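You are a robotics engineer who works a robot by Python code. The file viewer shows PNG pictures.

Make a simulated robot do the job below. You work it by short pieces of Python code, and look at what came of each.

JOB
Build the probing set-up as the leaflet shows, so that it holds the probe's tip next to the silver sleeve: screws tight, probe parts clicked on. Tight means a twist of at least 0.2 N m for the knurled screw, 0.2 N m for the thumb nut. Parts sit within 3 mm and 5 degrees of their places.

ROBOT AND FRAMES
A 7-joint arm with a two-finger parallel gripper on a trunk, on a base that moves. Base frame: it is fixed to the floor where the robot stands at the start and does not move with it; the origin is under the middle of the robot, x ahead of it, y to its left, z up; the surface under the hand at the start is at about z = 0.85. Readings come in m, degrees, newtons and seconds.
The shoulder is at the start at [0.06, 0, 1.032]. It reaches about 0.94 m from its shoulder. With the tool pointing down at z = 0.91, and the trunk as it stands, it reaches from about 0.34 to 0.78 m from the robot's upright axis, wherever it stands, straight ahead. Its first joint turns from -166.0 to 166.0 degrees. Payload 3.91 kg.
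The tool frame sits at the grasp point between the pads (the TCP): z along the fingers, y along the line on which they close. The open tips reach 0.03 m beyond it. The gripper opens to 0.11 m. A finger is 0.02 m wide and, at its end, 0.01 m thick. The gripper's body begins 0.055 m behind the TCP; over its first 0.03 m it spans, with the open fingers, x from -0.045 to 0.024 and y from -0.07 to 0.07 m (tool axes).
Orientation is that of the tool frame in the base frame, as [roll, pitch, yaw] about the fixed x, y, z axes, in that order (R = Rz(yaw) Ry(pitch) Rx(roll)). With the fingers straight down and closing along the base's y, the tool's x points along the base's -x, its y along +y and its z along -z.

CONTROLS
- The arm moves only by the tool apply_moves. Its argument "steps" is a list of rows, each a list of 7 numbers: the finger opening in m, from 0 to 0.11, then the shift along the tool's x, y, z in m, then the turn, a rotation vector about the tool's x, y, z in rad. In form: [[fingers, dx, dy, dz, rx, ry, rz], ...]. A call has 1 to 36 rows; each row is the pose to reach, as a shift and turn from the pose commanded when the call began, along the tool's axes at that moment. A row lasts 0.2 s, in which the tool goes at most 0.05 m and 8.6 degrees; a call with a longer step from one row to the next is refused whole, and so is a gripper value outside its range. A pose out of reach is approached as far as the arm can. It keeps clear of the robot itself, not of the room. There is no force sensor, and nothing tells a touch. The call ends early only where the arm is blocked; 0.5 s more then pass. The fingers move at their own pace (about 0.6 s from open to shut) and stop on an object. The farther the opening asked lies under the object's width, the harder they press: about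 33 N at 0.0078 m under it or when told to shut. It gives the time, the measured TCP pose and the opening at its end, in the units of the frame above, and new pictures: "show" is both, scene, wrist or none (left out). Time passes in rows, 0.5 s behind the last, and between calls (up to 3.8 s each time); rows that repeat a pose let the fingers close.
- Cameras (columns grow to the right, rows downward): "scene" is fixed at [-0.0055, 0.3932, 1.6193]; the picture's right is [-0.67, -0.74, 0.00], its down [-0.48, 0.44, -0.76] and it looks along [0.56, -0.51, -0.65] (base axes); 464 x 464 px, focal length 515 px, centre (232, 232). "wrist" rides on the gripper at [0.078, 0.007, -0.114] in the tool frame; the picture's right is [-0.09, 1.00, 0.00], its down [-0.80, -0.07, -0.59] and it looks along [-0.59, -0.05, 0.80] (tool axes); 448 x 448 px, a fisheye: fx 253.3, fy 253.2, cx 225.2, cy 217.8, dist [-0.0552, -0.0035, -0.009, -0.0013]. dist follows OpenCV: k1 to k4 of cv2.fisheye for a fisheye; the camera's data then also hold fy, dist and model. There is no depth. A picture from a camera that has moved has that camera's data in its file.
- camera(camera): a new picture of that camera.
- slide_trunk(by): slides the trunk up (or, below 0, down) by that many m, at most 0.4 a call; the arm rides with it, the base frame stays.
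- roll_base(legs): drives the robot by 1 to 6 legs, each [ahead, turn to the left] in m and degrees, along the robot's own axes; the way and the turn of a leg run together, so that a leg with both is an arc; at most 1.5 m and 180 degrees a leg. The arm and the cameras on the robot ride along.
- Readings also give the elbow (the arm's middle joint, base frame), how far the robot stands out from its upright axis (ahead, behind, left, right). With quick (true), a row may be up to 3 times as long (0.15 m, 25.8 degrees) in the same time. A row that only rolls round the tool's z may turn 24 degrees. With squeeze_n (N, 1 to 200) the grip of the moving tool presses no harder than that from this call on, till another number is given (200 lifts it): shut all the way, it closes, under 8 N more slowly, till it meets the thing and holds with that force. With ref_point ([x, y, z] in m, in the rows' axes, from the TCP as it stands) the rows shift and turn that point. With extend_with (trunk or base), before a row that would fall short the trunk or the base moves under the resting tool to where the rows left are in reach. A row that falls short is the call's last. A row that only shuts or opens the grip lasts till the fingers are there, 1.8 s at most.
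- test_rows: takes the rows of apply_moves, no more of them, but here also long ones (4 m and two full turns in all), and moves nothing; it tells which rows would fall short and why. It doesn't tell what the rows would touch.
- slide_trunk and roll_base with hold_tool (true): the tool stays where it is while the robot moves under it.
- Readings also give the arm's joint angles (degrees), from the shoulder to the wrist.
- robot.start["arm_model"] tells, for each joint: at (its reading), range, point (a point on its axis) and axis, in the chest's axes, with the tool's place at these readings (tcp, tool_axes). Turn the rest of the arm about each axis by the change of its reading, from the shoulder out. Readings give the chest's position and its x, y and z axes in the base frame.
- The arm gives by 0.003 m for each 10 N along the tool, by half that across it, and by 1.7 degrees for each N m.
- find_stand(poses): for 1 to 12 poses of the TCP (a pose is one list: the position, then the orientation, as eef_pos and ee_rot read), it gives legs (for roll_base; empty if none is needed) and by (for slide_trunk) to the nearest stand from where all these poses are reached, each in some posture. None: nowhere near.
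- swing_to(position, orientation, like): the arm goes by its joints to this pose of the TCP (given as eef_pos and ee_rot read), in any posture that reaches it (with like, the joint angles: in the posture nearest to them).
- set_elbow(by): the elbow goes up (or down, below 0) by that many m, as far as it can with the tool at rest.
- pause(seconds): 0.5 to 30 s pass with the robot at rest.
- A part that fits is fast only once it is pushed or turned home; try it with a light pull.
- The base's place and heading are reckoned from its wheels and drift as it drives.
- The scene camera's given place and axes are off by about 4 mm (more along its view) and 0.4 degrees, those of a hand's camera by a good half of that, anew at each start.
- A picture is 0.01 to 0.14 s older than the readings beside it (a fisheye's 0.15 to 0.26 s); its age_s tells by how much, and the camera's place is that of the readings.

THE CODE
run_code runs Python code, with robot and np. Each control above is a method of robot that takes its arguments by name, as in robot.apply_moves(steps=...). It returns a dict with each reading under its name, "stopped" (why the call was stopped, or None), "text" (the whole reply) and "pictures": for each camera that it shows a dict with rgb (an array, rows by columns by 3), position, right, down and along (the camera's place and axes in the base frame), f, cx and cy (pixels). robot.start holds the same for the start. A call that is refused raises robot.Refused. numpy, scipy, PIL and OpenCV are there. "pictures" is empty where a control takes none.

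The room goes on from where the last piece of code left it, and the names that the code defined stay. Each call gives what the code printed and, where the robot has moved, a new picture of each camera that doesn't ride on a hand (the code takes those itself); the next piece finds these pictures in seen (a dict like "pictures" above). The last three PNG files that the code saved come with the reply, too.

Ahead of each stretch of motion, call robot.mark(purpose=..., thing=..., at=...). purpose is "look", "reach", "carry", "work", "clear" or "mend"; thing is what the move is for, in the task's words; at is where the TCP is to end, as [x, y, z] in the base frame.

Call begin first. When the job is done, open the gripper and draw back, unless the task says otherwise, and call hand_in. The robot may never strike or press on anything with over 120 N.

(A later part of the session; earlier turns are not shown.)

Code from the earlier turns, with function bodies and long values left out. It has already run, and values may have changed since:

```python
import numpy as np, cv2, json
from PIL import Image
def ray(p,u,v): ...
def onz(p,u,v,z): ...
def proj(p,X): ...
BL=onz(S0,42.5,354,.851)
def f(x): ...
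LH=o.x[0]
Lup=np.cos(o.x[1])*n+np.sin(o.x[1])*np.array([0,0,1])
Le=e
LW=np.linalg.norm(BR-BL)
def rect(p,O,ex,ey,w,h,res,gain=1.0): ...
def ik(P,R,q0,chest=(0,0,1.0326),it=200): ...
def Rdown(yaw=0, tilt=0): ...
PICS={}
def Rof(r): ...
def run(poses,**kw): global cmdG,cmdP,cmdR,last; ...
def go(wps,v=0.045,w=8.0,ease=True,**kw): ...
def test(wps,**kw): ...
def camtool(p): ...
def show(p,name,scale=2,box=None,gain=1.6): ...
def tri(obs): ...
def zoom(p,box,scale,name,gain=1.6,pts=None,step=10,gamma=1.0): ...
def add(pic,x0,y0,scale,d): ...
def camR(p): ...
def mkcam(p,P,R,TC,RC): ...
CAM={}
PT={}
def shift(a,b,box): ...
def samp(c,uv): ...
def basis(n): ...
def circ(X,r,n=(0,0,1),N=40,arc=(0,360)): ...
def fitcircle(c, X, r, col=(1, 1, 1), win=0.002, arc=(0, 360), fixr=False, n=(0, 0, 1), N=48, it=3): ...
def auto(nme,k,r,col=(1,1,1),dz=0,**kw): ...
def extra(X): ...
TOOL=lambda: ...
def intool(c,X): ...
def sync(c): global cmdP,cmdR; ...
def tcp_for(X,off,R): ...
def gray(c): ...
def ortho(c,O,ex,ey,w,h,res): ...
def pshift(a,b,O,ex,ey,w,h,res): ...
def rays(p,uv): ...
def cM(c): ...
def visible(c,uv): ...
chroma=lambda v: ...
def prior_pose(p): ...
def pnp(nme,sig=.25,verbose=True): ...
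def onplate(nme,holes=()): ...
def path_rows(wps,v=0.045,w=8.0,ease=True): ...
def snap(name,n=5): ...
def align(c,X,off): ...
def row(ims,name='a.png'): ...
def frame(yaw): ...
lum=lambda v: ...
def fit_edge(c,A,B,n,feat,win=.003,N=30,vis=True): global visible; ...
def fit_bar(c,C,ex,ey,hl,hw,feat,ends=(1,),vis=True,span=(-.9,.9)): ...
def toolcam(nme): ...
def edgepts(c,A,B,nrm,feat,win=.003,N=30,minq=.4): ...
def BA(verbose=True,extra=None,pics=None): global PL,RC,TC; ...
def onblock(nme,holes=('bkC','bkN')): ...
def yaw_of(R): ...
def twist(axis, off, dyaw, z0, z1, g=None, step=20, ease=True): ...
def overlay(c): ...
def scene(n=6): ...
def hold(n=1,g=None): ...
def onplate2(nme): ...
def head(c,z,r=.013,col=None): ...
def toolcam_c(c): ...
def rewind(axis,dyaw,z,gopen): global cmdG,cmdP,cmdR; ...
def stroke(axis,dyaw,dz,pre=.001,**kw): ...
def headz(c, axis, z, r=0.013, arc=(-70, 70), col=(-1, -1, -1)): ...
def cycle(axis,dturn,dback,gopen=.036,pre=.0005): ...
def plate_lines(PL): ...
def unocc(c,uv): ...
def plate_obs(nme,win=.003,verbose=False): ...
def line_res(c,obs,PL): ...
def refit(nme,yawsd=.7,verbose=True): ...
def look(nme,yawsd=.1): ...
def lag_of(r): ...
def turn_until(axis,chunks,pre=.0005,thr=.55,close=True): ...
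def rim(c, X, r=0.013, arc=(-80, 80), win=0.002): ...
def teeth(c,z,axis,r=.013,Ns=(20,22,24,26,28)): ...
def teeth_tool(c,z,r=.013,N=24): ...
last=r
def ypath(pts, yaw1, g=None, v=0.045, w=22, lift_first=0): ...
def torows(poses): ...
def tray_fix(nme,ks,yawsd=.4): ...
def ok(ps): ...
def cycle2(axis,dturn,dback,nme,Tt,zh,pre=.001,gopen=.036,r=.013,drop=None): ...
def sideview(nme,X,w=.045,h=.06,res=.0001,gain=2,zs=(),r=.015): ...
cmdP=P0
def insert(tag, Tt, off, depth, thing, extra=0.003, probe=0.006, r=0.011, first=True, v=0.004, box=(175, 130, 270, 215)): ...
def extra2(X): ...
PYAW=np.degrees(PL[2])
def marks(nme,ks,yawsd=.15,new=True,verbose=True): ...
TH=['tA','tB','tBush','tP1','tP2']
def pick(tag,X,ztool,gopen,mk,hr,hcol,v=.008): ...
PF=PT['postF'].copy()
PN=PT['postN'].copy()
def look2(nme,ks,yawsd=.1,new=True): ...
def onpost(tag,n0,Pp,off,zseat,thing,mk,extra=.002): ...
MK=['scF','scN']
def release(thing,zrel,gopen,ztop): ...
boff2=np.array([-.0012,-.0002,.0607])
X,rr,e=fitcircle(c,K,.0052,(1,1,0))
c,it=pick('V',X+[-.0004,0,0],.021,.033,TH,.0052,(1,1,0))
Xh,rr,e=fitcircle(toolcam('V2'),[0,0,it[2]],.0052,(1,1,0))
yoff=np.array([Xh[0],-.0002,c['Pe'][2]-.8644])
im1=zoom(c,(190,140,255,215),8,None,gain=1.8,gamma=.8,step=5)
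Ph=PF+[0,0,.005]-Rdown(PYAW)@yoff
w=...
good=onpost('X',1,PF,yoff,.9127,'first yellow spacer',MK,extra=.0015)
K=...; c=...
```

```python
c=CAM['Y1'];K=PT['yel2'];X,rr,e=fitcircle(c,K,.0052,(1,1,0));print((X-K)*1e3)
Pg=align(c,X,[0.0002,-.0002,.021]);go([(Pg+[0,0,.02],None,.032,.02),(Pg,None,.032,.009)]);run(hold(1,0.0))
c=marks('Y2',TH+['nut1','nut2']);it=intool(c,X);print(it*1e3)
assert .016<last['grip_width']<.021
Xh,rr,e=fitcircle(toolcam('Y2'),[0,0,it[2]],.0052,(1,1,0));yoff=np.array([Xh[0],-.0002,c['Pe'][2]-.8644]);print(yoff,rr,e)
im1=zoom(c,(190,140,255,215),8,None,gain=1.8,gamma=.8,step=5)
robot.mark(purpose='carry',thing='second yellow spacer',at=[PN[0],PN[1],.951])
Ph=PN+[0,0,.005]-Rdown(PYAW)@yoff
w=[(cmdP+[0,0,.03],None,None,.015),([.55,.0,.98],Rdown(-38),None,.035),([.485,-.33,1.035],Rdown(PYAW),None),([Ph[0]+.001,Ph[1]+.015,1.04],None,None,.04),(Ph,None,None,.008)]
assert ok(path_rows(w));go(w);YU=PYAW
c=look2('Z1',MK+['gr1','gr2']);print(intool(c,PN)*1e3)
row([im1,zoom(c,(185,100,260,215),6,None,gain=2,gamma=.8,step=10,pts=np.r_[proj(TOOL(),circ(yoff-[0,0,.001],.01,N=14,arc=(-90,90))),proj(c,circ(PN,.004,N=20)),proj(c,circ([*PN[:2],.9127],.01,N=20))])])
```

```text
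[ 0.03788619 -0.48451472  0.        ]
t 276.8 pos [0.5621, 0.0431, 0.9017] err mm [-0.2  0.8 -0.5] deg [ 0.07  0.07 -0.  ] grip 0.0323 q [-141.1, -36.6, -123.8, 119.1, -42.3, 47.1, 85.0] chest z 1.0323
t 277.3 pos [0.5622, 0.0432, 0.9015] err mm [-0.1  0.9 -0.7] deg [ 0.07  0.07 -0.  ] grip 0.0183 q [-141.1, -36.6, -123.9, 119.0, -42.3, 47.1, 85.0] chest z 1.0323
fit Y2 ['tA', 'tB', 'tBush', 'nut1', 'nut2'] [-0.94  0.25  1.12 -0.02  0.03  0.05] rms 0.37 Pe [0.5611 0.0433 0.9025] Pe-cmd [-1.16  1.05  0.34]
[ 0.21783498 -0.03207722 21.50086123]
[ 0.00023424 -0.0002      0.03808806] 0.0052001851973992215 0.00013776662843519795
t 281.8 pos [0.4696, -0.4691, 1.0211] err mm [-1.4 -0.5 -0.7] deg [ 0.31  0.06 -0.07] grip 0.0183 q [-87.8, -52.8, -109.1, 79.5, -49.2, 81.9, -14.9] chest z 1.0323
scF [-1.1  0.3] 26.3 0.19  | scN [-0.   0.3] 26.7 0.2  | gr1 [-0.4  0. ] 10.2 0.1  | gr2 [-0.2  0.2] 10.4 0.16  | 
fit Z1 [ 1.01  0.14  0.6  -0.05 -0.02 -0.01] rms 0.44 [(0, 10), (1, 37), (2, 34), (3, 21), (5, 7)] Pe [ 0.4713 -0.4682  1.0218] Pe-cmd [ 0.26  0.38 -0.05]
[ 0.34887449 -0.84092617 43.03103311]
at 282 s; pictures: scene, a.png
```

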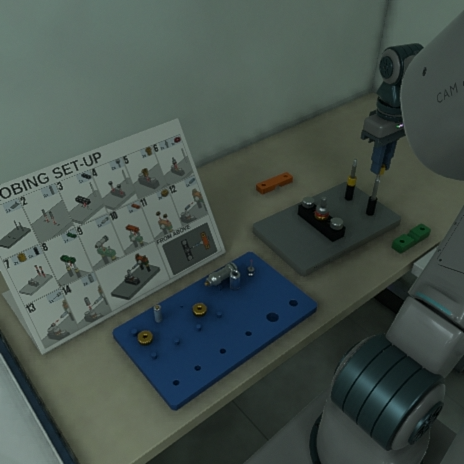

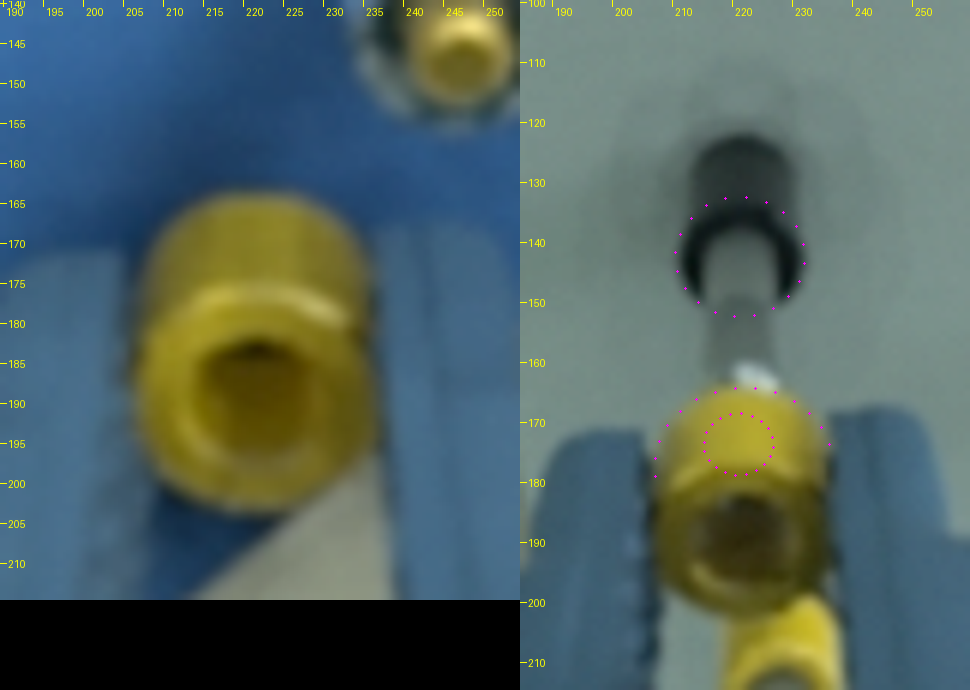

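```python
good=onpost('Z',1,PN,yoff,.9132,'second yellow spacer',MK+['gr1','gr2'],extra=.0015)
if good:
    c=CAM['Z3'];assert (c['Pe']+c['Re']@yoff)[2]<.9155
    release('second yellow spacer',float(c['Pe'][2]),.04,1.018)
    c=look2('Z4',MK+['gr1','gr2']);show(c,'a.png')
t=TOOL()
for u,v in((44,345),(410,338),(61,289),(387,272),(76,253),(368,236),(112,400),(330,400)):
    d=ray(t,u,v);print((u,v),[((t['position']+d*(x-t['position'][0])/d[0])*1e3).round(0) for x in(.024,.03)])
print([onz(CAM[n],u,v,z).round(3) for n,u,v in(('W1',204,132),) for z in(.85,.87)],tri([(CAM['W0'],209,175.5),(CAM['W1'],204,132),(CAM['S0'],413,263.5)]))
```

```text
t 282.9 pos [0.4711, -0.4691, 1.0109] err mm [0.3 0.1 0. ] deg [ 0.31  0.06 -0.07] grip 0.0183 q [-87.8, -53.4, -109.5, 80.2, -49.8, 80.8, -14.5] chest z 1.0323
scF [-1.1  0.6] 26.0 0.14  | scN [0.1 0.5] 26.9 0.17  | gr1 [0.2 0.1] 10.3 0.14  | gr2 [-0.1  0.3] 10.6 0.12  | 
fit Z2 [-0.44 -0.2   0.38 -0.07  0.02 -0.02] rms 0.46 [(0, 13), (1, 39), (2, 38), (3, 20), (5, 3)] Pe [ 0.4714 -0.469   1.011 ] Pe-cmd [0.57 0.22 0.15]
entered [ 0.38  0.2  -5.79]
t 284.0 pos [0.4707, -0.4686, 0.9969] err mm [0.1 0.5 0. ] deg [ 0.4  -0.05 -0.07] grip 0.0183 q [-87.6, -54.3, -110.0, 81.4, -50.5, 79.3, -14.0] chest z 1.0322
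t 285.5 pos [0.472, -0.4689, 0.952] err mm [1.4 0.2 2.2] deg [ 0.2  -0.03 -0.17] grip 0.0183 q [-87.9, -57.0, -112.3, 84.4, -53.3, 74.9, -12.1] chest z 1.0323
scN [ 0.2 -0.3] 26.9 0.2  | gr1 [-0.3 -0.7] 10.6 0.12  | gr2 [-0.3 -0.4] 10.8 0.12  | 
fit Z3 [-0.15 -0.43 -0.69 -0.06 -0.01 -0.01] rms 0.29 [(1, 40), (2, 35), (3, 17)] Pe [ 0.4708 -0.4688  0.9517] Pe-cmd [0.17 0.27 1.88]
lower end at [ 0.4705 -0.4689  0.9136] seat 0.9132
t 287.4 pos [0.47, -0.4674, 1.0202] err mm [-0.6  1.7  2.2] deg [ 0.2  -0.03 -0.17] grip 0.0403 q [-87.7, -52.9, -108.8, 79.9, -49.5, 81.6, -14.5] chest z 1.0322
scF [-0.9  0.4] 26.4 0.16  | scN [0.1 0.3] 26.7 0.17  | gr1 [-0.4 -0.6] 10.2 0.1  | gr2 [-0.4 -0.2] 10.5 0.15  | 
fit Z4 [ 0.31  0.04 -1.11 -0.06 -0.01 -0.  ] rms 0.34 [(0, 18), (1, 39), (2, 34), (3, 20), (4, 5), (6, 3)] Pe [ 0.4708 -0.4672  1.019 ] Pe-cmd [0.22 1.84 0.97]
(44, 345) [array([ 24., -50., -97.]), array([ 30., -44., -99.])]
(410, 338) [array([ 24.,  51., -98.]), array([  30.,   46., -100.])]
(61, 289) [array([ 24., -52., -74.]), array([ 30., -45., -78.])]
(387, 272) [array([ 24.,  52., -74.]), array([ 30.,  48., -79.])]
(76, 253) [array([ 24., -53., -56.]), array([ 30., -47., -62.])]
(368, 236) [array([ 24.,  53., -57.]), array([ 30.,  48., -64.])]
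(112, 400) [array([  24.,  -23., -107.]), array([  30.,  -19., -108.])]
(330, 400) [array([  24.,   25., -107.]), array([  30.,   23., -108.])]
[array([ 0.318, -0.422,  0.85 ]), array([ 0.312, -0.42 ,  0.87 ])] (array([ 0.31917536, -0.42289504,  0.84852099]), [array([ 0.4, -0.5]), array([-0.4,  0.4]), array([-0.1, -0.8])])
at 287 s; pictures: scene, a.png
```

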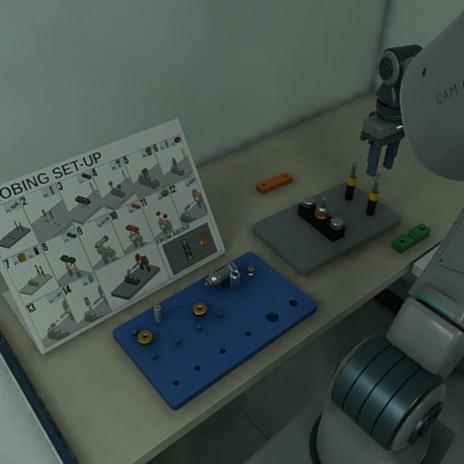

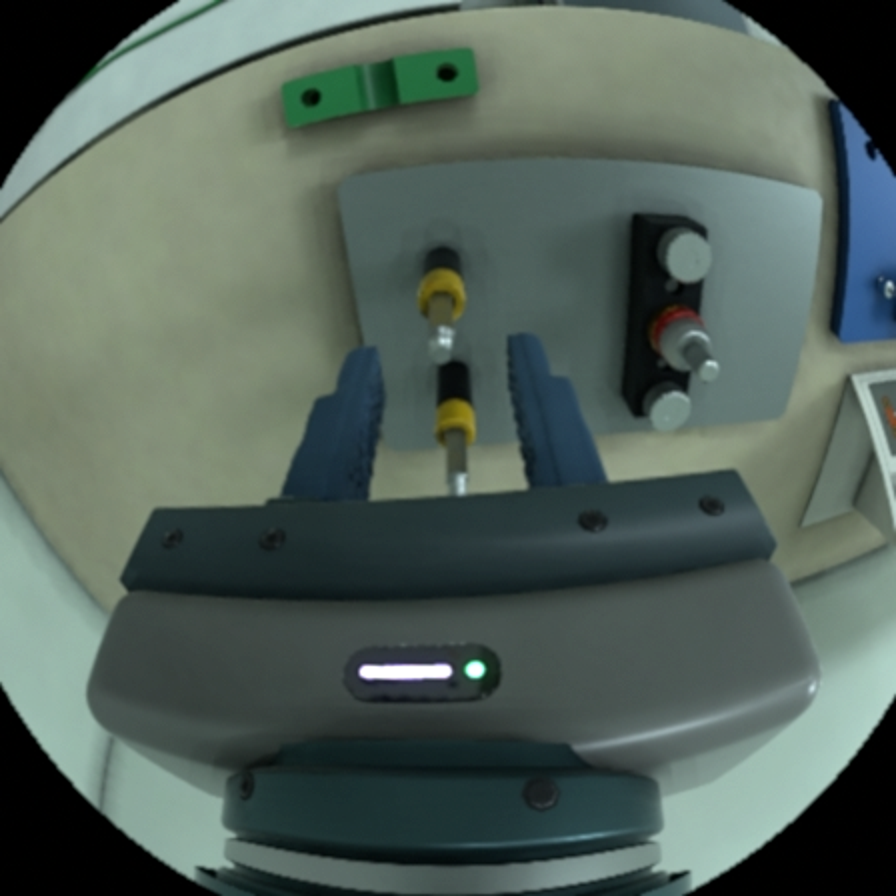

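```python
import inspect
print(LW,LH,BL,Le,Lup)
im=rect(PICS['A3'],BL+LH*Lup,Le,-Lup,LW,LH,.0003,1.6)
Image.fromarray(im).save('a.png')
im=rect(CAM['Y1'],BL+LH*Lup,Le,-Lup,LW,LH,.0003,1.6)
Image.fromarray(im).save('b.png')
show(CAM['Z4'],'c.png',2)
```

```text
0.42250530397545744 0.301782650802253 [0.6344448 0.2685872 0.851    ] [-0.05306894 -0.99859085  0.        ] [ 0.50350858 -0.02675838  0.86357576]
at 287 s; pictures: a.png, b.png, c.png
```

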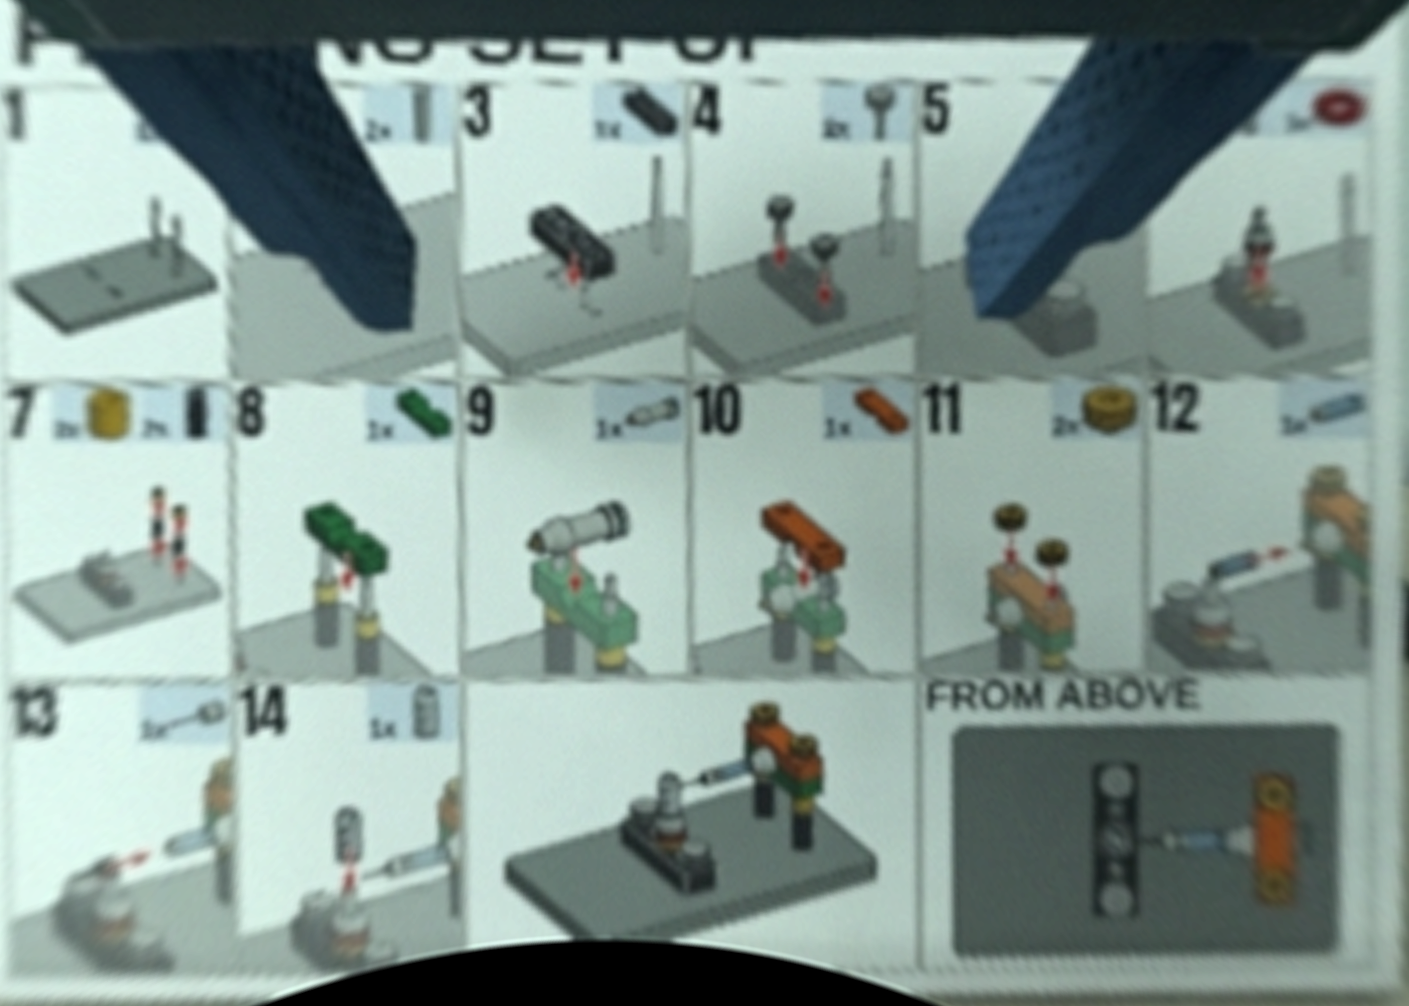

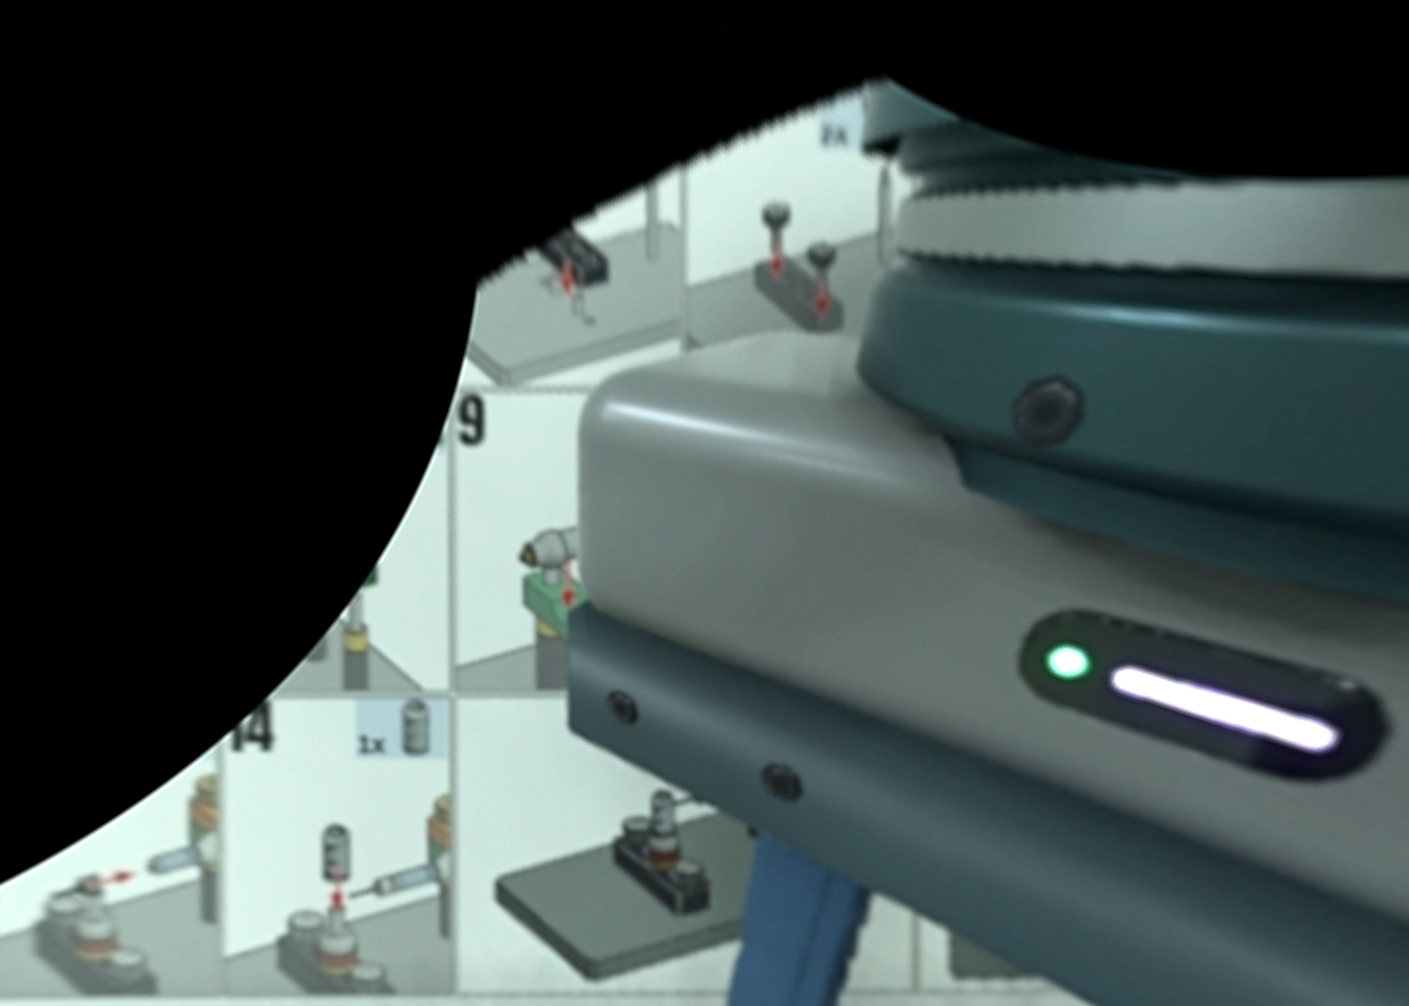

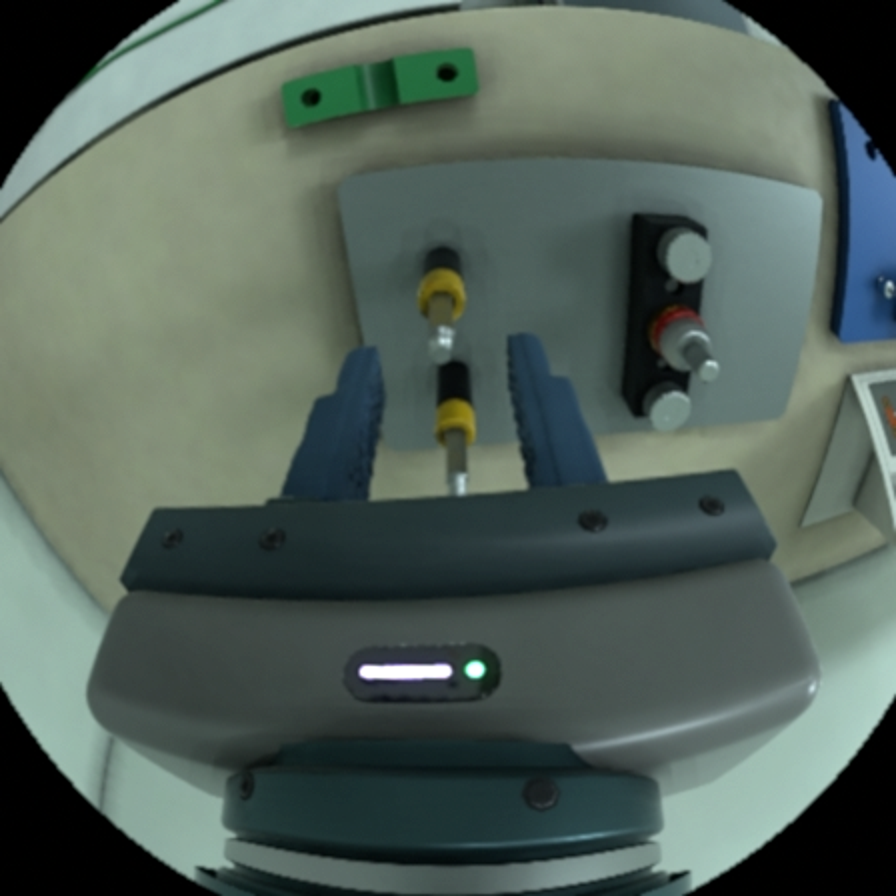

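```python
GC=(PT['gr1']+PT['gr2'])/2; d=PT['gr2']-PT['gr1']; gy=np.degrees(np.arctan2(d[1],d[0]))-180
print(GC,gy,np.linalg.norm(d))
ps=ypath([(0.42,-0.473,1.015),(GC[0]+.008,GC[1],0.955),(GC[0],GC[1],0.912)],gy,g=.042,v=.03,w=8.3)
if ok(ps):
    robot.mark(purpose='reach',thing='green block',at=[float(GC[0]),float(GC[1]),0.883])
    run(ps);YU=gy
    c=snap('a1')
    for k in('gr1','gr2'):
        X,r_,e=fitcircle(c,PT[k],.005,(0,1,0),win=.003);print(k,((X-PT[k])*1e3).round(2),r_*2e3,e*1e3)
    show(c,'a.png',2)
```

```text
[ 0.36351576 -0.47775236  0.86756638] -95.13935068294373 0.06989775357778052
t 290.4 pos [0.3638, -0.4795, 0.9101] err mm [ 0.3 -1.7 -1.9] deg [ 0.1  -0.01  0.04] grip 0.0422 q [-79.0, -47.5, -125.6, 97.8, -44.4, 58.9, 64.3] chest z 1.0325
gr1 [-1.19 -1.35  0.  ] 10.210716302158415 0.17247585454600023
gr2 [-0.71 -1.42  0.  ] 10.56283312227531 0.17176656607491003
at 290 s; pictures: scene, a.png
```

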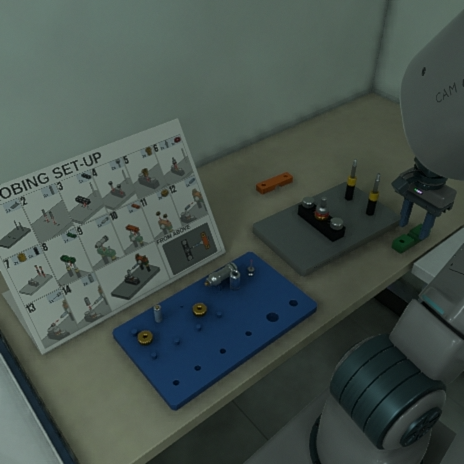

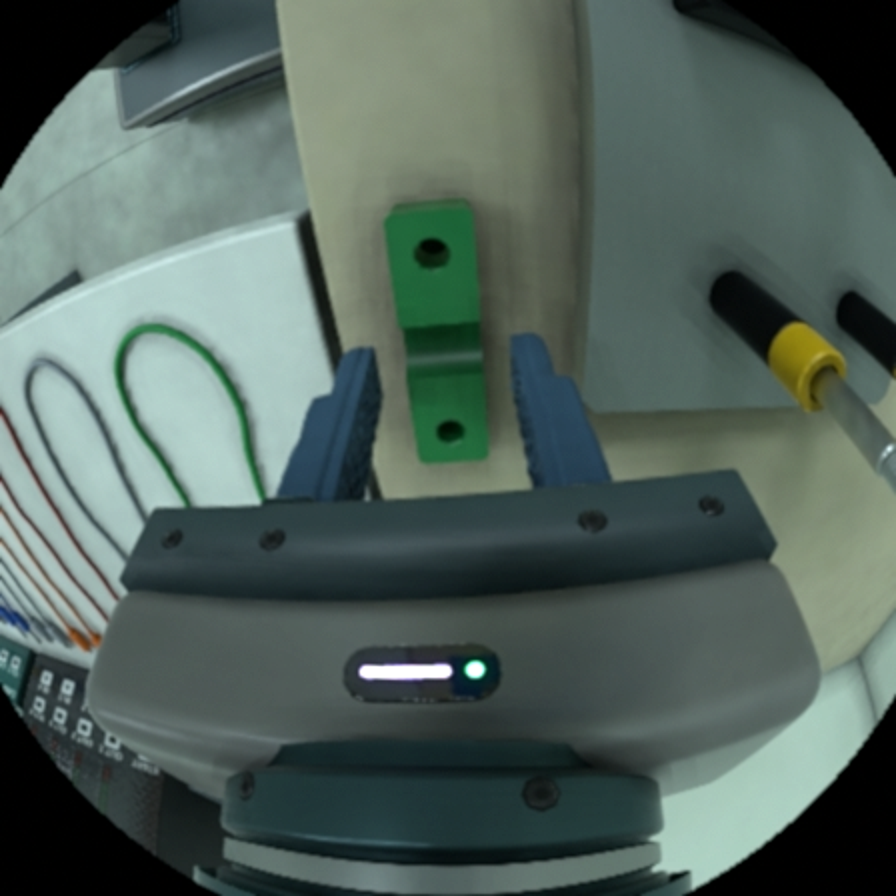

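```python
c=CAM['a1'];print('Pe',c['Pe'],'cmd',c['cP'],c['position'],PICS['a1']['position'])
def twoholes(c,z,col,r=.0051,x0=0,y0=0,verbose=True):
    t=toolcam_c(c);out=[]
    for sg in(1,-1):
        X,r_,e=fitcircle(t,[x0+sg*.035,y0,z],r,col,win=.003);X,r_,e=fitcircle(t,X,r_,col,win=.0015);out.append(X)
        if verbose: print('hole',sg,(X*1e3).round(2),round(r_*2e3,2),round(e*1e3,2))
    # scale from the known spacing
    o=np.array(t['position']);k=.07/np.linalg.norm(out[0]-out[1]);s=[o+(X-o)*k for X in out]
    C=(out[0]+out[1])/2;d=out[0]-out[1]
    if verbose: print('centre',(C*1e3).round(2),'ang',round(np.degrees(np.arctan2(d[1],d[0])),2),'spacing',round(np.linalg.norm(d)*1e3,2),'rescaled centre',((s[0]+s[1])/2*1e3).round(2))
    return C,np.degrees(np.arctan2(d[1],d[0])),(s[0]+s[1])/2
print(intool(c,GC)*1e3)
twoholes(c,intool(c,GC)[2],(0,1,0))
c=look2('a1',['gr1','gr2'],new=False)
print(intool(c,GC)*1e3)
twoholes(c,intool(c,GC)[2],(0,1,0))
```

```text
Pe [ 0.36385165 -0.47919545  0.91012601] cmd [ 0.36351576 -0.47775236  0.912     ] [ 0.37892714 -0.40226759  1.0242572 ] [ 0.3774 -0.4023  1.0246]
[ 1.32826135 -0.48447482 42.56193681]
hole 1 [34.82 -1.04 42.56] 10.55 0.17
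hole -1 [-35.12  -1.57  42.56] 10.23 0.17
centre [-0.15 -1.3  42.56] ang 0.44 spacing 69.95 rescaled centre [-0.21 -1.31 42.68]
gr1 [ 0.5 -0.6] 10.2 0.17  | gr2 [ 1.  -0.5] 10.6 0.17  | 
fit a1 [ 0.97  1.56  0.54 -0.02 -0.02  0.04] rms 0.43 [(3, 23), (5, 7)] Pe [ 0.3648 -0.4776  0.9107] Pe-cmd [ 1.31  0.12 -1.33]
[-0.29992316 -1.32507004 43.09901063]
hole 1 [34.68 -1.07 43.1 ] 10.59 0.17
hole -1 [-35.51  -1.61  43.1 ] 10.27 0.17
centre [-0.42 -1.34 43.1 ] ang 0.44 spacing 70.19 rescaled centre [-0.21 -1.31 42.68]
at 290 s; pictures: none, as the robot has not moved
```

```python
Xg=c['Pe']+c['Re']@np.array([-.0002,-.0013,.0427])
Pg=align(c,Xg,[0,-.0002,.015]);print(Pg)
Rg=Rdown(gy-.4)
go([(Pg+[0,0,.013],Rg,.042),(Pg,Rg,.042,.008)]);YU=gy-.4
run(hold(1,0.0))
c=snap('a2');C,ang,Cs=twoholes(c,.015,(0,1,0));show(c,'a.png',2)
```

```text
[ 0.36242862 -0.4778155   0.88429884]
t 291.6 pos [0.3629, -0.4776, 0.8831] err mm [ 0.5  0.2 -1.2] deg [ 0.1  -0.01  0.14] grip 0.0422 q [-79.8, -49.5, -127.5, 98.8, -46.5, 56.2, 66.0] chest z 1.0325
t 292.3 pos [0.3629, -0.4778, 0.8833] err mm [ 0.5  0.  -1. ] deg [ 0.1  -0.01  0.04] grip 0.0274 q [-79.8, -49.5, -127.5, 98.8, -46.5, 56.2, 66.0] chest z 1.0325
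hole 1 [35.05 -0.61 15.  ] 10.59 0.11
hole -1 [-34.23  -0.2   15.  ] 10.06 0.15
centre [ 0.41 -0.41 15.  ] ang -0.34 spacing 69.28 rescaled centre [-0.4  -0.5  16.34]
at 292 s; pictures: scene, a.png
```

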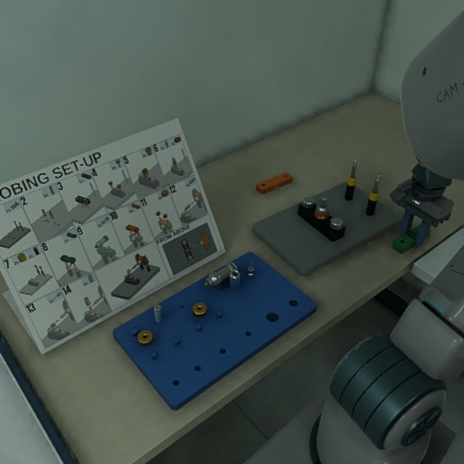

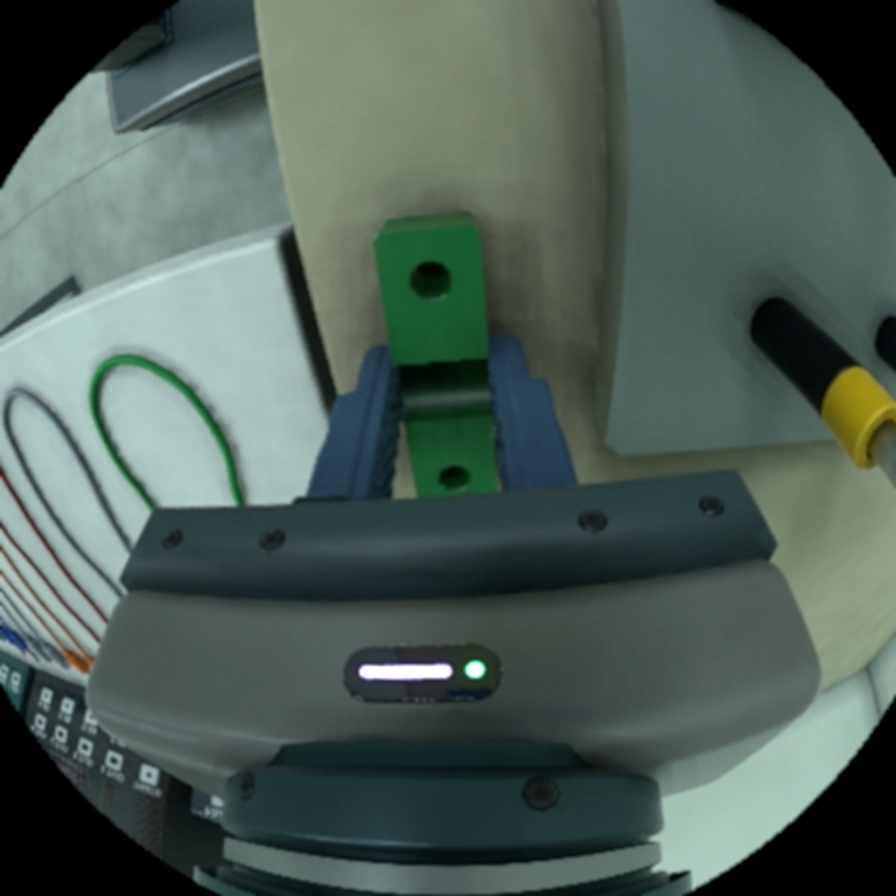

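```python
c=look2('a2',['gr1','gr2'],new=False);print(intool(c,GC)*1e3)
PM=(PT['postN']+PT['postF'])/2;d=PT['postF']-PT['postN'];print(PM,np.degrees(np.arctan2(d[1],d[0])),np.linalg.norm(d))
MK=['scF','scN','or1','or2']
offG=np.array([0,-.0004,.0333])
Ph=PM+[0,0,.004]-Rdown(PYAW)@offG
ps=ypath([(cmdP[0],cmdP[1],0.905),(0.385,-0.477,1.012),(0.41,-0.476,1.026),(Ph[0]-.008,Ph[1],1.024),Ph],PYAW,v=.032,w=8.3,lift_first=.08)
if ok(ps):
    robot.mark(purpose='carry',thing='green block',at=list(map(float,Ph)))
    run(ps);YU=PYAW
    USEPOST=False
    c=look2('a3',MK);C,ang,Cs=twoholes(c,.0157,(0,1,0));show(c,'a.png',2)
    print('posts in tool',(intool(c,PT['postN'])*1e3).round(2),(intool(c,PT['postF'])*1e3).round(2))
```

```text
gr2 [-1.6 -0.4] 10.7 0.11  | 
fit a2 [ 1.54  0.77  0.   -0.01 -0.01 -0.04] rms 0.24 [(3, 25)] Pe [ 0.3639 -0.4776  0.8839] Pe-cmd [ 1.49  0.25 -0.39]
[-0.2407539  -0.39161554 16.34160617]
[ 0.50545942 -0.47317627  0.97873763] -7.212924608990911 0.06999754008810515
t 295.5 pos [0.5063, -0.471, 1.0152] err mm [ 0.8  1.8 -0.8] deg [-0.    0.   -0.27] grip 0.0275 q [-92.9, -57.1, -107.4, 73.7, -53.7, 84.9, -12.8] chest z 1.0325
scF [-0.9  0.3] 26.1 0.17  | scN [-0.  -0.4] 26.5 0.15  | 
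fit a3 [-0.35 -0.37  0.37 -0.02  0.02 -0.09] rms 0.31 [(0, 18), (1, 32), (2, 37), (3, 28), (6, 4)] Pe [ 0.5053 -0.4725  1.0157] Pe-cmd [-0.2   0.31 -0.33]
hole 1 [34.69  0.13 15.7 ] 10.74 0.15
hole -1 [-35.18   0.25  15.7 ] 10.35 0.15
centre [-0.24  0.19 15.7 ] ang -0.1 spacing 69.87 rescaled centre [-0.39  0.17 15.93]
posts in tool [34.73 -0.84 36.99] [-35.27  -0.43  36.95]
at 295 s; pictures: scene, a.png
```

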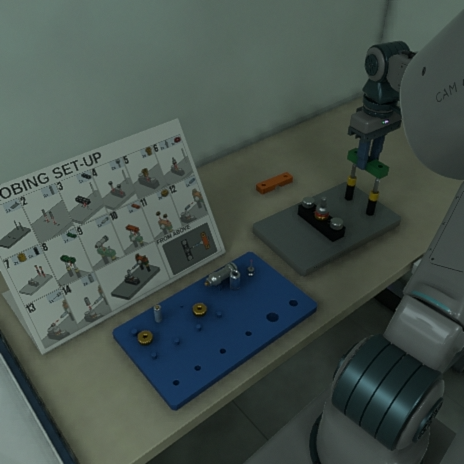

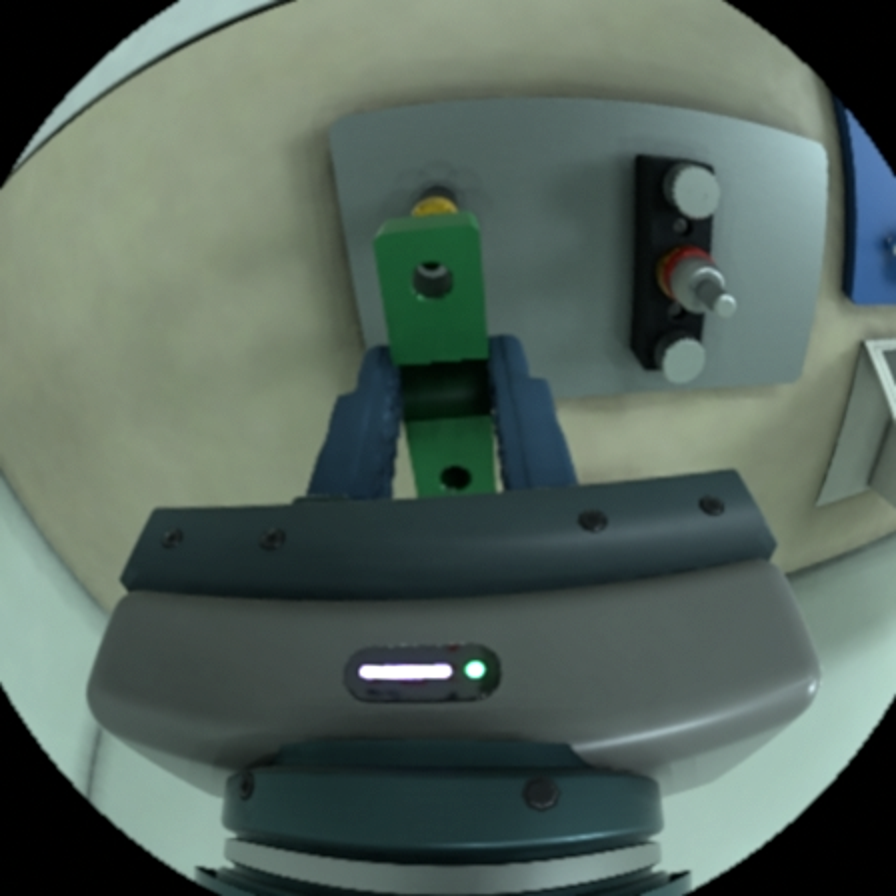

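```python
offG=np.array([-.0003,.0001,.0337])
Pa=align(c,PM,offG);Rg=Rdown(PYAW+.2);print(Pa)
robot.mark(purpose='work',thing='green block',at=[float(PM[0]),float(PM[1]),0.9637])
go([(Pa+[0,0,.0015],Rg,None),(Pa-[0,0,.007],Rg,None,.0025)],ease=False);YU=PYAW+.2
c=look2('a4',MK);C,ang,Cs=twoholes(c,.0157,(0,1,0))
print('posts in tool',(intool(c,PT['postN'])*1e3).round(2),(intool(c,PT['postF'])*1e3).round(2))
row([zoom(CAM[k],(175,90,270,255),5,None,gain=2,gamma=.7) for k in('a3','a4')])
```

```text
[ 0.50537823 -0.47350772  1.0127658 ]
t 296.9 pos [0.506, -0.4729, 1.0051] err mm [ 0.6  0.6 -0.7] deg [ 0.   -0.    0.13] grip 0.0275 q [-92.9, -57.8, -107.7, 74.4, -54.2, 84.0, -12.9] chest z 1.0325
scF [-0.9  0.2] 26.3 0.19  | scN [ 0.  -0.3] 26.5 0.17  | 
fit a4 [-0.12 -0.75  0.41 -0.03  0.01 -0.03] rms 0.27 [(0, 17), (1, 33), (2, 34), (3, 28), (6, 4)] Pe [ 0.5057 -0.4736  1.0057] Pe-cmd [ 0.36 -0.1  -0.11]
hole 1 [34.66  0.05 15.7 ] 10.56 0.15
hole -1 [-35.21   0.3   15.7 ] 10.49 0.14
centre [-0.27  0.18 15.7 ] ang -0.21 spacing 69.87 rescaled centre [-0.41  0.16 15.93]
posts in tool [35.33  0.59 26.92] [-34.67   0.25  26.91]
at 297 s; pictures: scene, a.png
```

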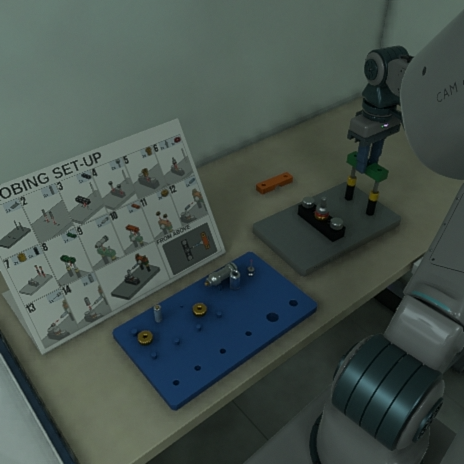

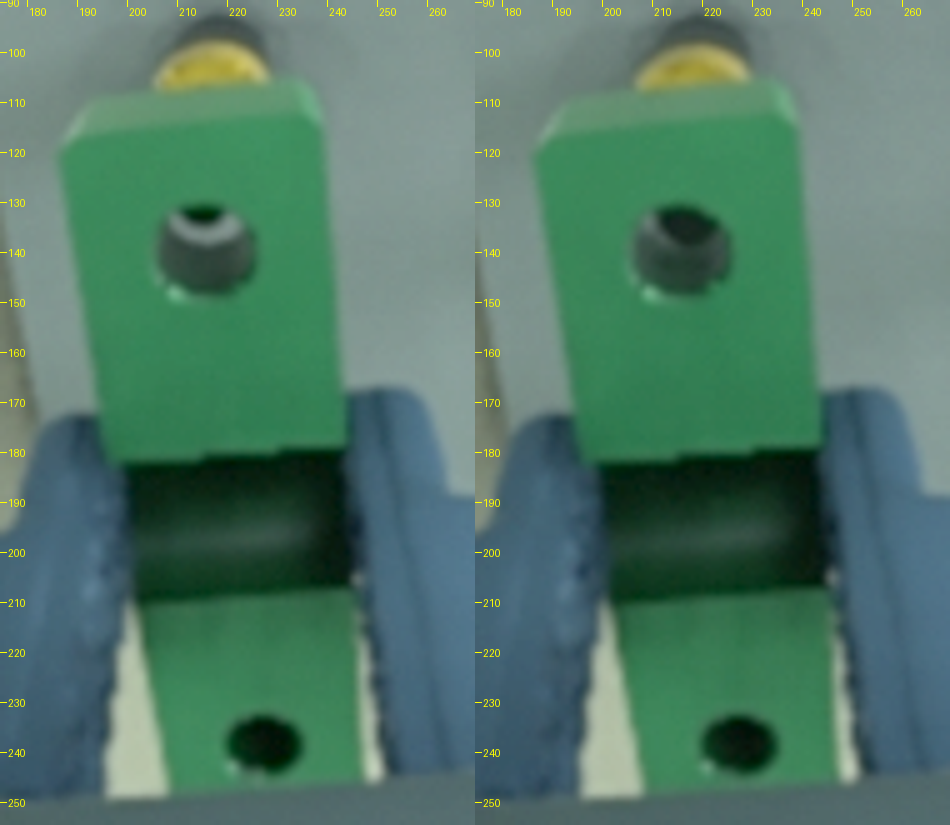

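```python
Pb=align(c,PM,[offG[0],offG[1],.0269]);Pa2=np.array([*(.35*Pa[:2]+.65*Pb[:2]),Pa[2]]);Rg=Rdown(PYAW);print(Pa2)
go([(Pa2-[0,0,.021],Rg,None,.004)],ease=False);YU=PYAW
c=look2('a5',MK);C,ang,Cs=twoholes(c,.0157,(0,1,0))
print('posts in tool',(intool(c,PT['postN'])*1e3).round(2),(intool(c,PT['postF'])*1e3).round(2))
if c['Pe'][2]-cmdP[2]<.0015 and abs(C[0]+.0003)<.001:
    go([(Pa2-[0,0,PM[2]-.930-.007],None,None,.010),(Pa2-[0,0,PM[2]-.930+.002],None,None,.004)])
    c=look2('a6',MK);C,ang,Cs=twoholes(c,.0157,(0,1,0));print('bottom at',c['Pe']+c['Re']@offG)
show(c,'a.png',2)
```

```text
[ 0.50499873 -0.47325235  1.0127658 ]
t 298.1 pos [0.5055, -0.473, 0.991] err mm [ 0.5  0.3 -0.8] deg [ 0.   -0.    0.23] grip 0.0275 q [-92.6, -58.7, -108.3, 75.5, -54.9, 82.5, -12.3] chest z 1.0325
scF [-0.8 -0.2] 26.1 0.19  | scN [ 0.1 -0.3] 26.5 0.2  | 
fit a5 [-0.66 -0.15  0.64 -0.01  0.01  0.03] rms 0.23 [(0, 16), (1, 31), (2, 34), (3, 26), (6, 4)] Pe [ 0.5049 -0.4736  0.9915] Pe-cmd [-0.13 -0.36 -0.31]
hole 1 [34.61 -2.17 15.7 ] 9.56 0.23
hole -1 [-32.85   0.74  15.7 ] 9.16 0.21
centre [ 0.88 -0.72 15.7 ] ang -2.47 spacing 67.53 rescaled centre [-1.95 -1.04 20.45]
posts in tool [34.47  0.62 12.7 ] [-35.53   0.39  12.73]
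at 298 s; pictures: scene, a.png
```

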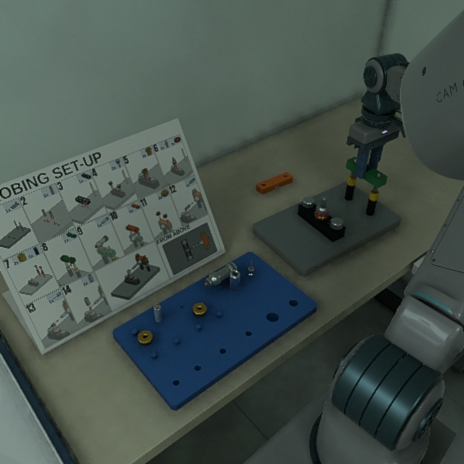

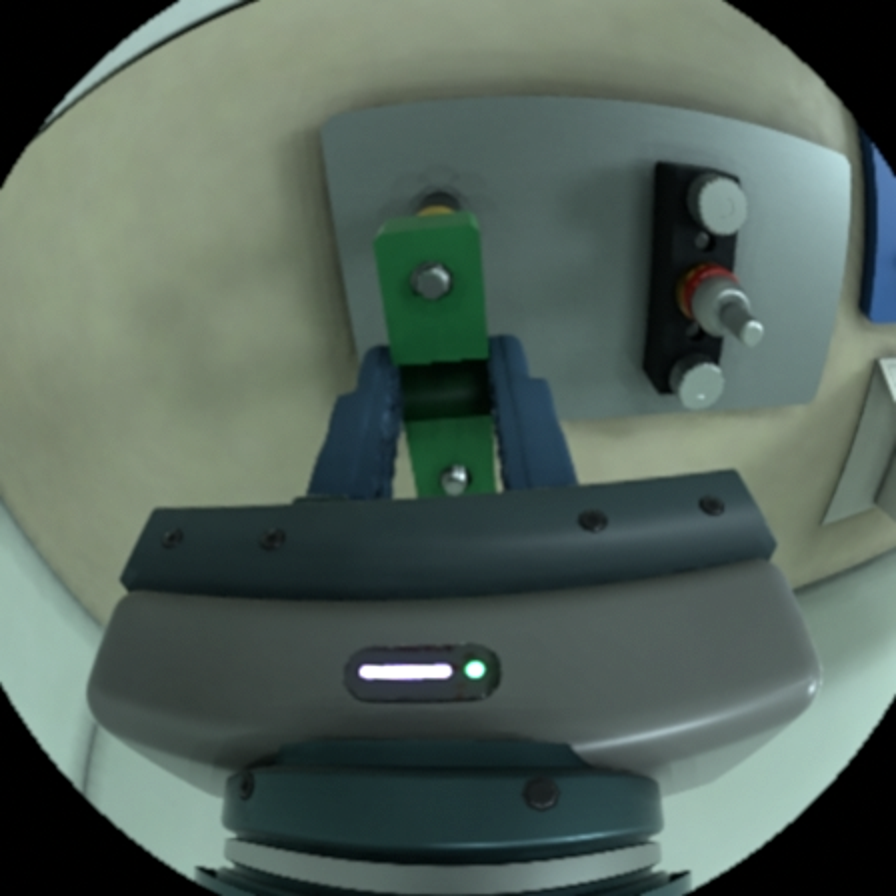

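```python
go([(Pa2-[0,0,PM[2]-.930-.007],None,None,.010),(Pa2-[0,0,PM[2]-.930+.002],None,None,.004)])
c=look2('a6',MK);print('bottom at',c['Pe']+c['Re']@offG)
show(c,'a.png',2)
row([zoom(CAM[k],(175,90,270,255),5,None,gain=2,gamma=.7) for k in('a5','a6')],'b.png')
```

```text
t 299.5 pos [0.5058, -0.4723, 0.9674] err mm [0.8 1.  5.4] deg [-0.1   0.01  0.23] grip 0.0275 q [-92.6, -60.1, -109.4, 77.2, -56.2, 80.2, -11.4] chest z 1.0327
scF [-0.9 -0.4] 26.1 0.15  | scN [ 0.  -0.1] 26.3 0.2  | 
fit a6 [-0.18 -0.4   0.07 -0.04 -0.    0.03] rms 0.27 [(0, 15), (1, 29), (2, 33), (3, 24), (6, 3)] Pe [ 0.5047 -0.4733  0.9675] Pe-cmd [-0.33 -0.06  5.5 ]
bottom at [ 0.50497227 -0.47334164  0.93382959]
at 300 s; pictures: scene, a.png, b.png
```

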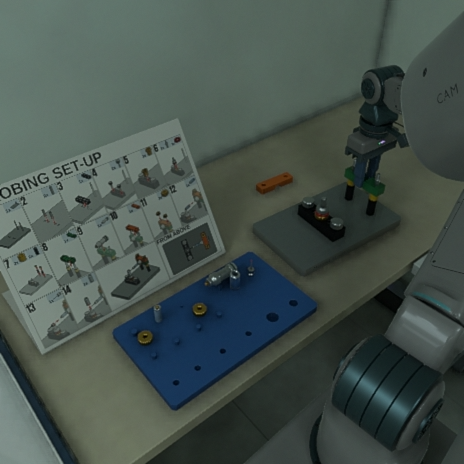

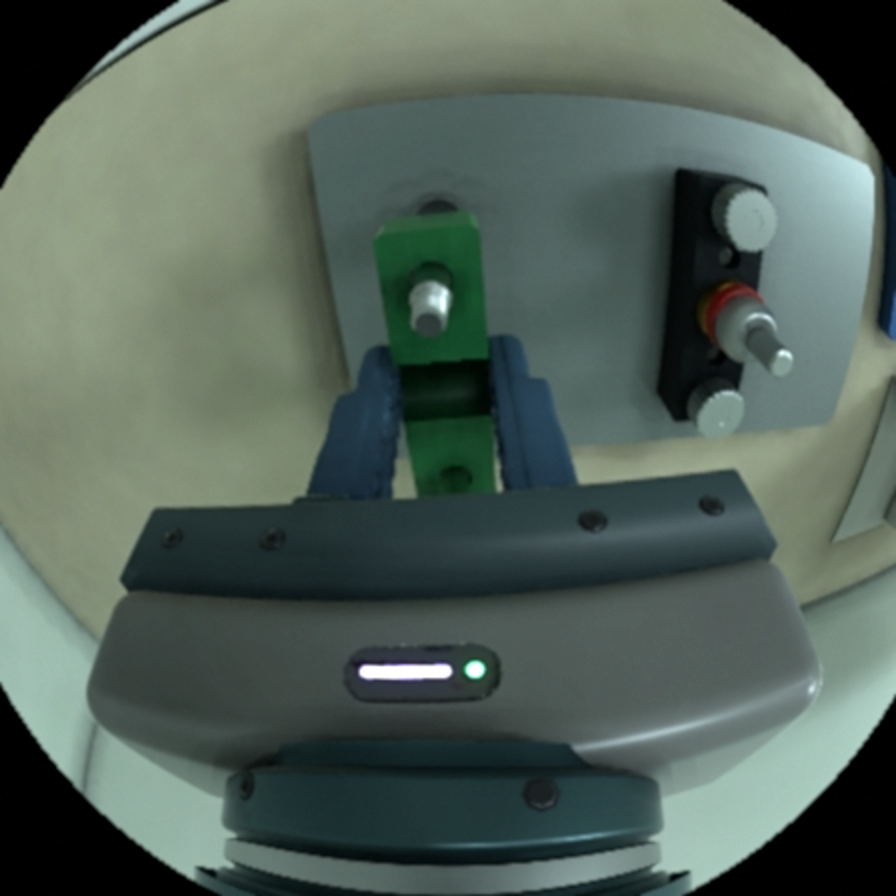

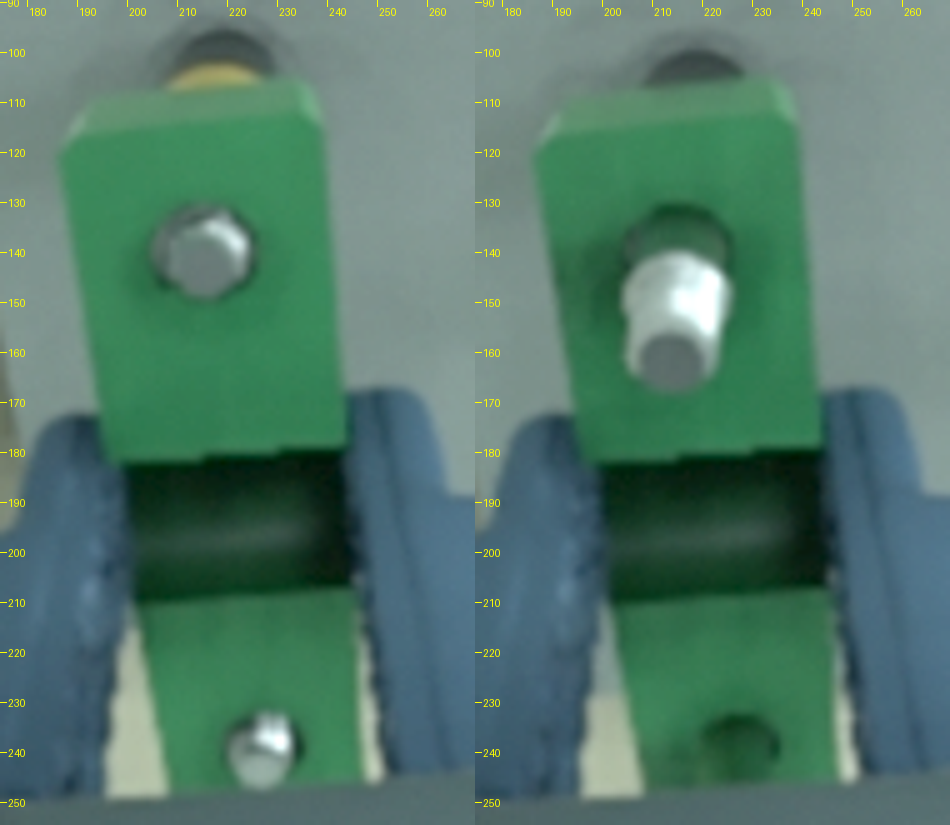

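```python
PN,PF=PT['postN'],PT['postF']
ims=[sideview('a1',[PN[0],PN[1],.922],w=.04,h=.07,res=.0001,zs=[(.930,.011),(.9335,.011),(.9125,.011)]),
     sideview('a1',[PN[0],PN[1],.922],w=.04,h=.07,res=.0001),
     sideview('Z4',[PN[0],PN[1],.922],w=.04,h=.07,res=.0001,zs=[(.930,.011),(.9335,.011)])]
row(ims)
CAM['s1']=PICS['s1']=scene(10)
row([sideview('s1',[PM[0],PM[1],.93],w=.14,h=.14,res=.0002,gain=2.5)],'b.png')
```

```text
at 300 s; pictures: a.png, b.png
```

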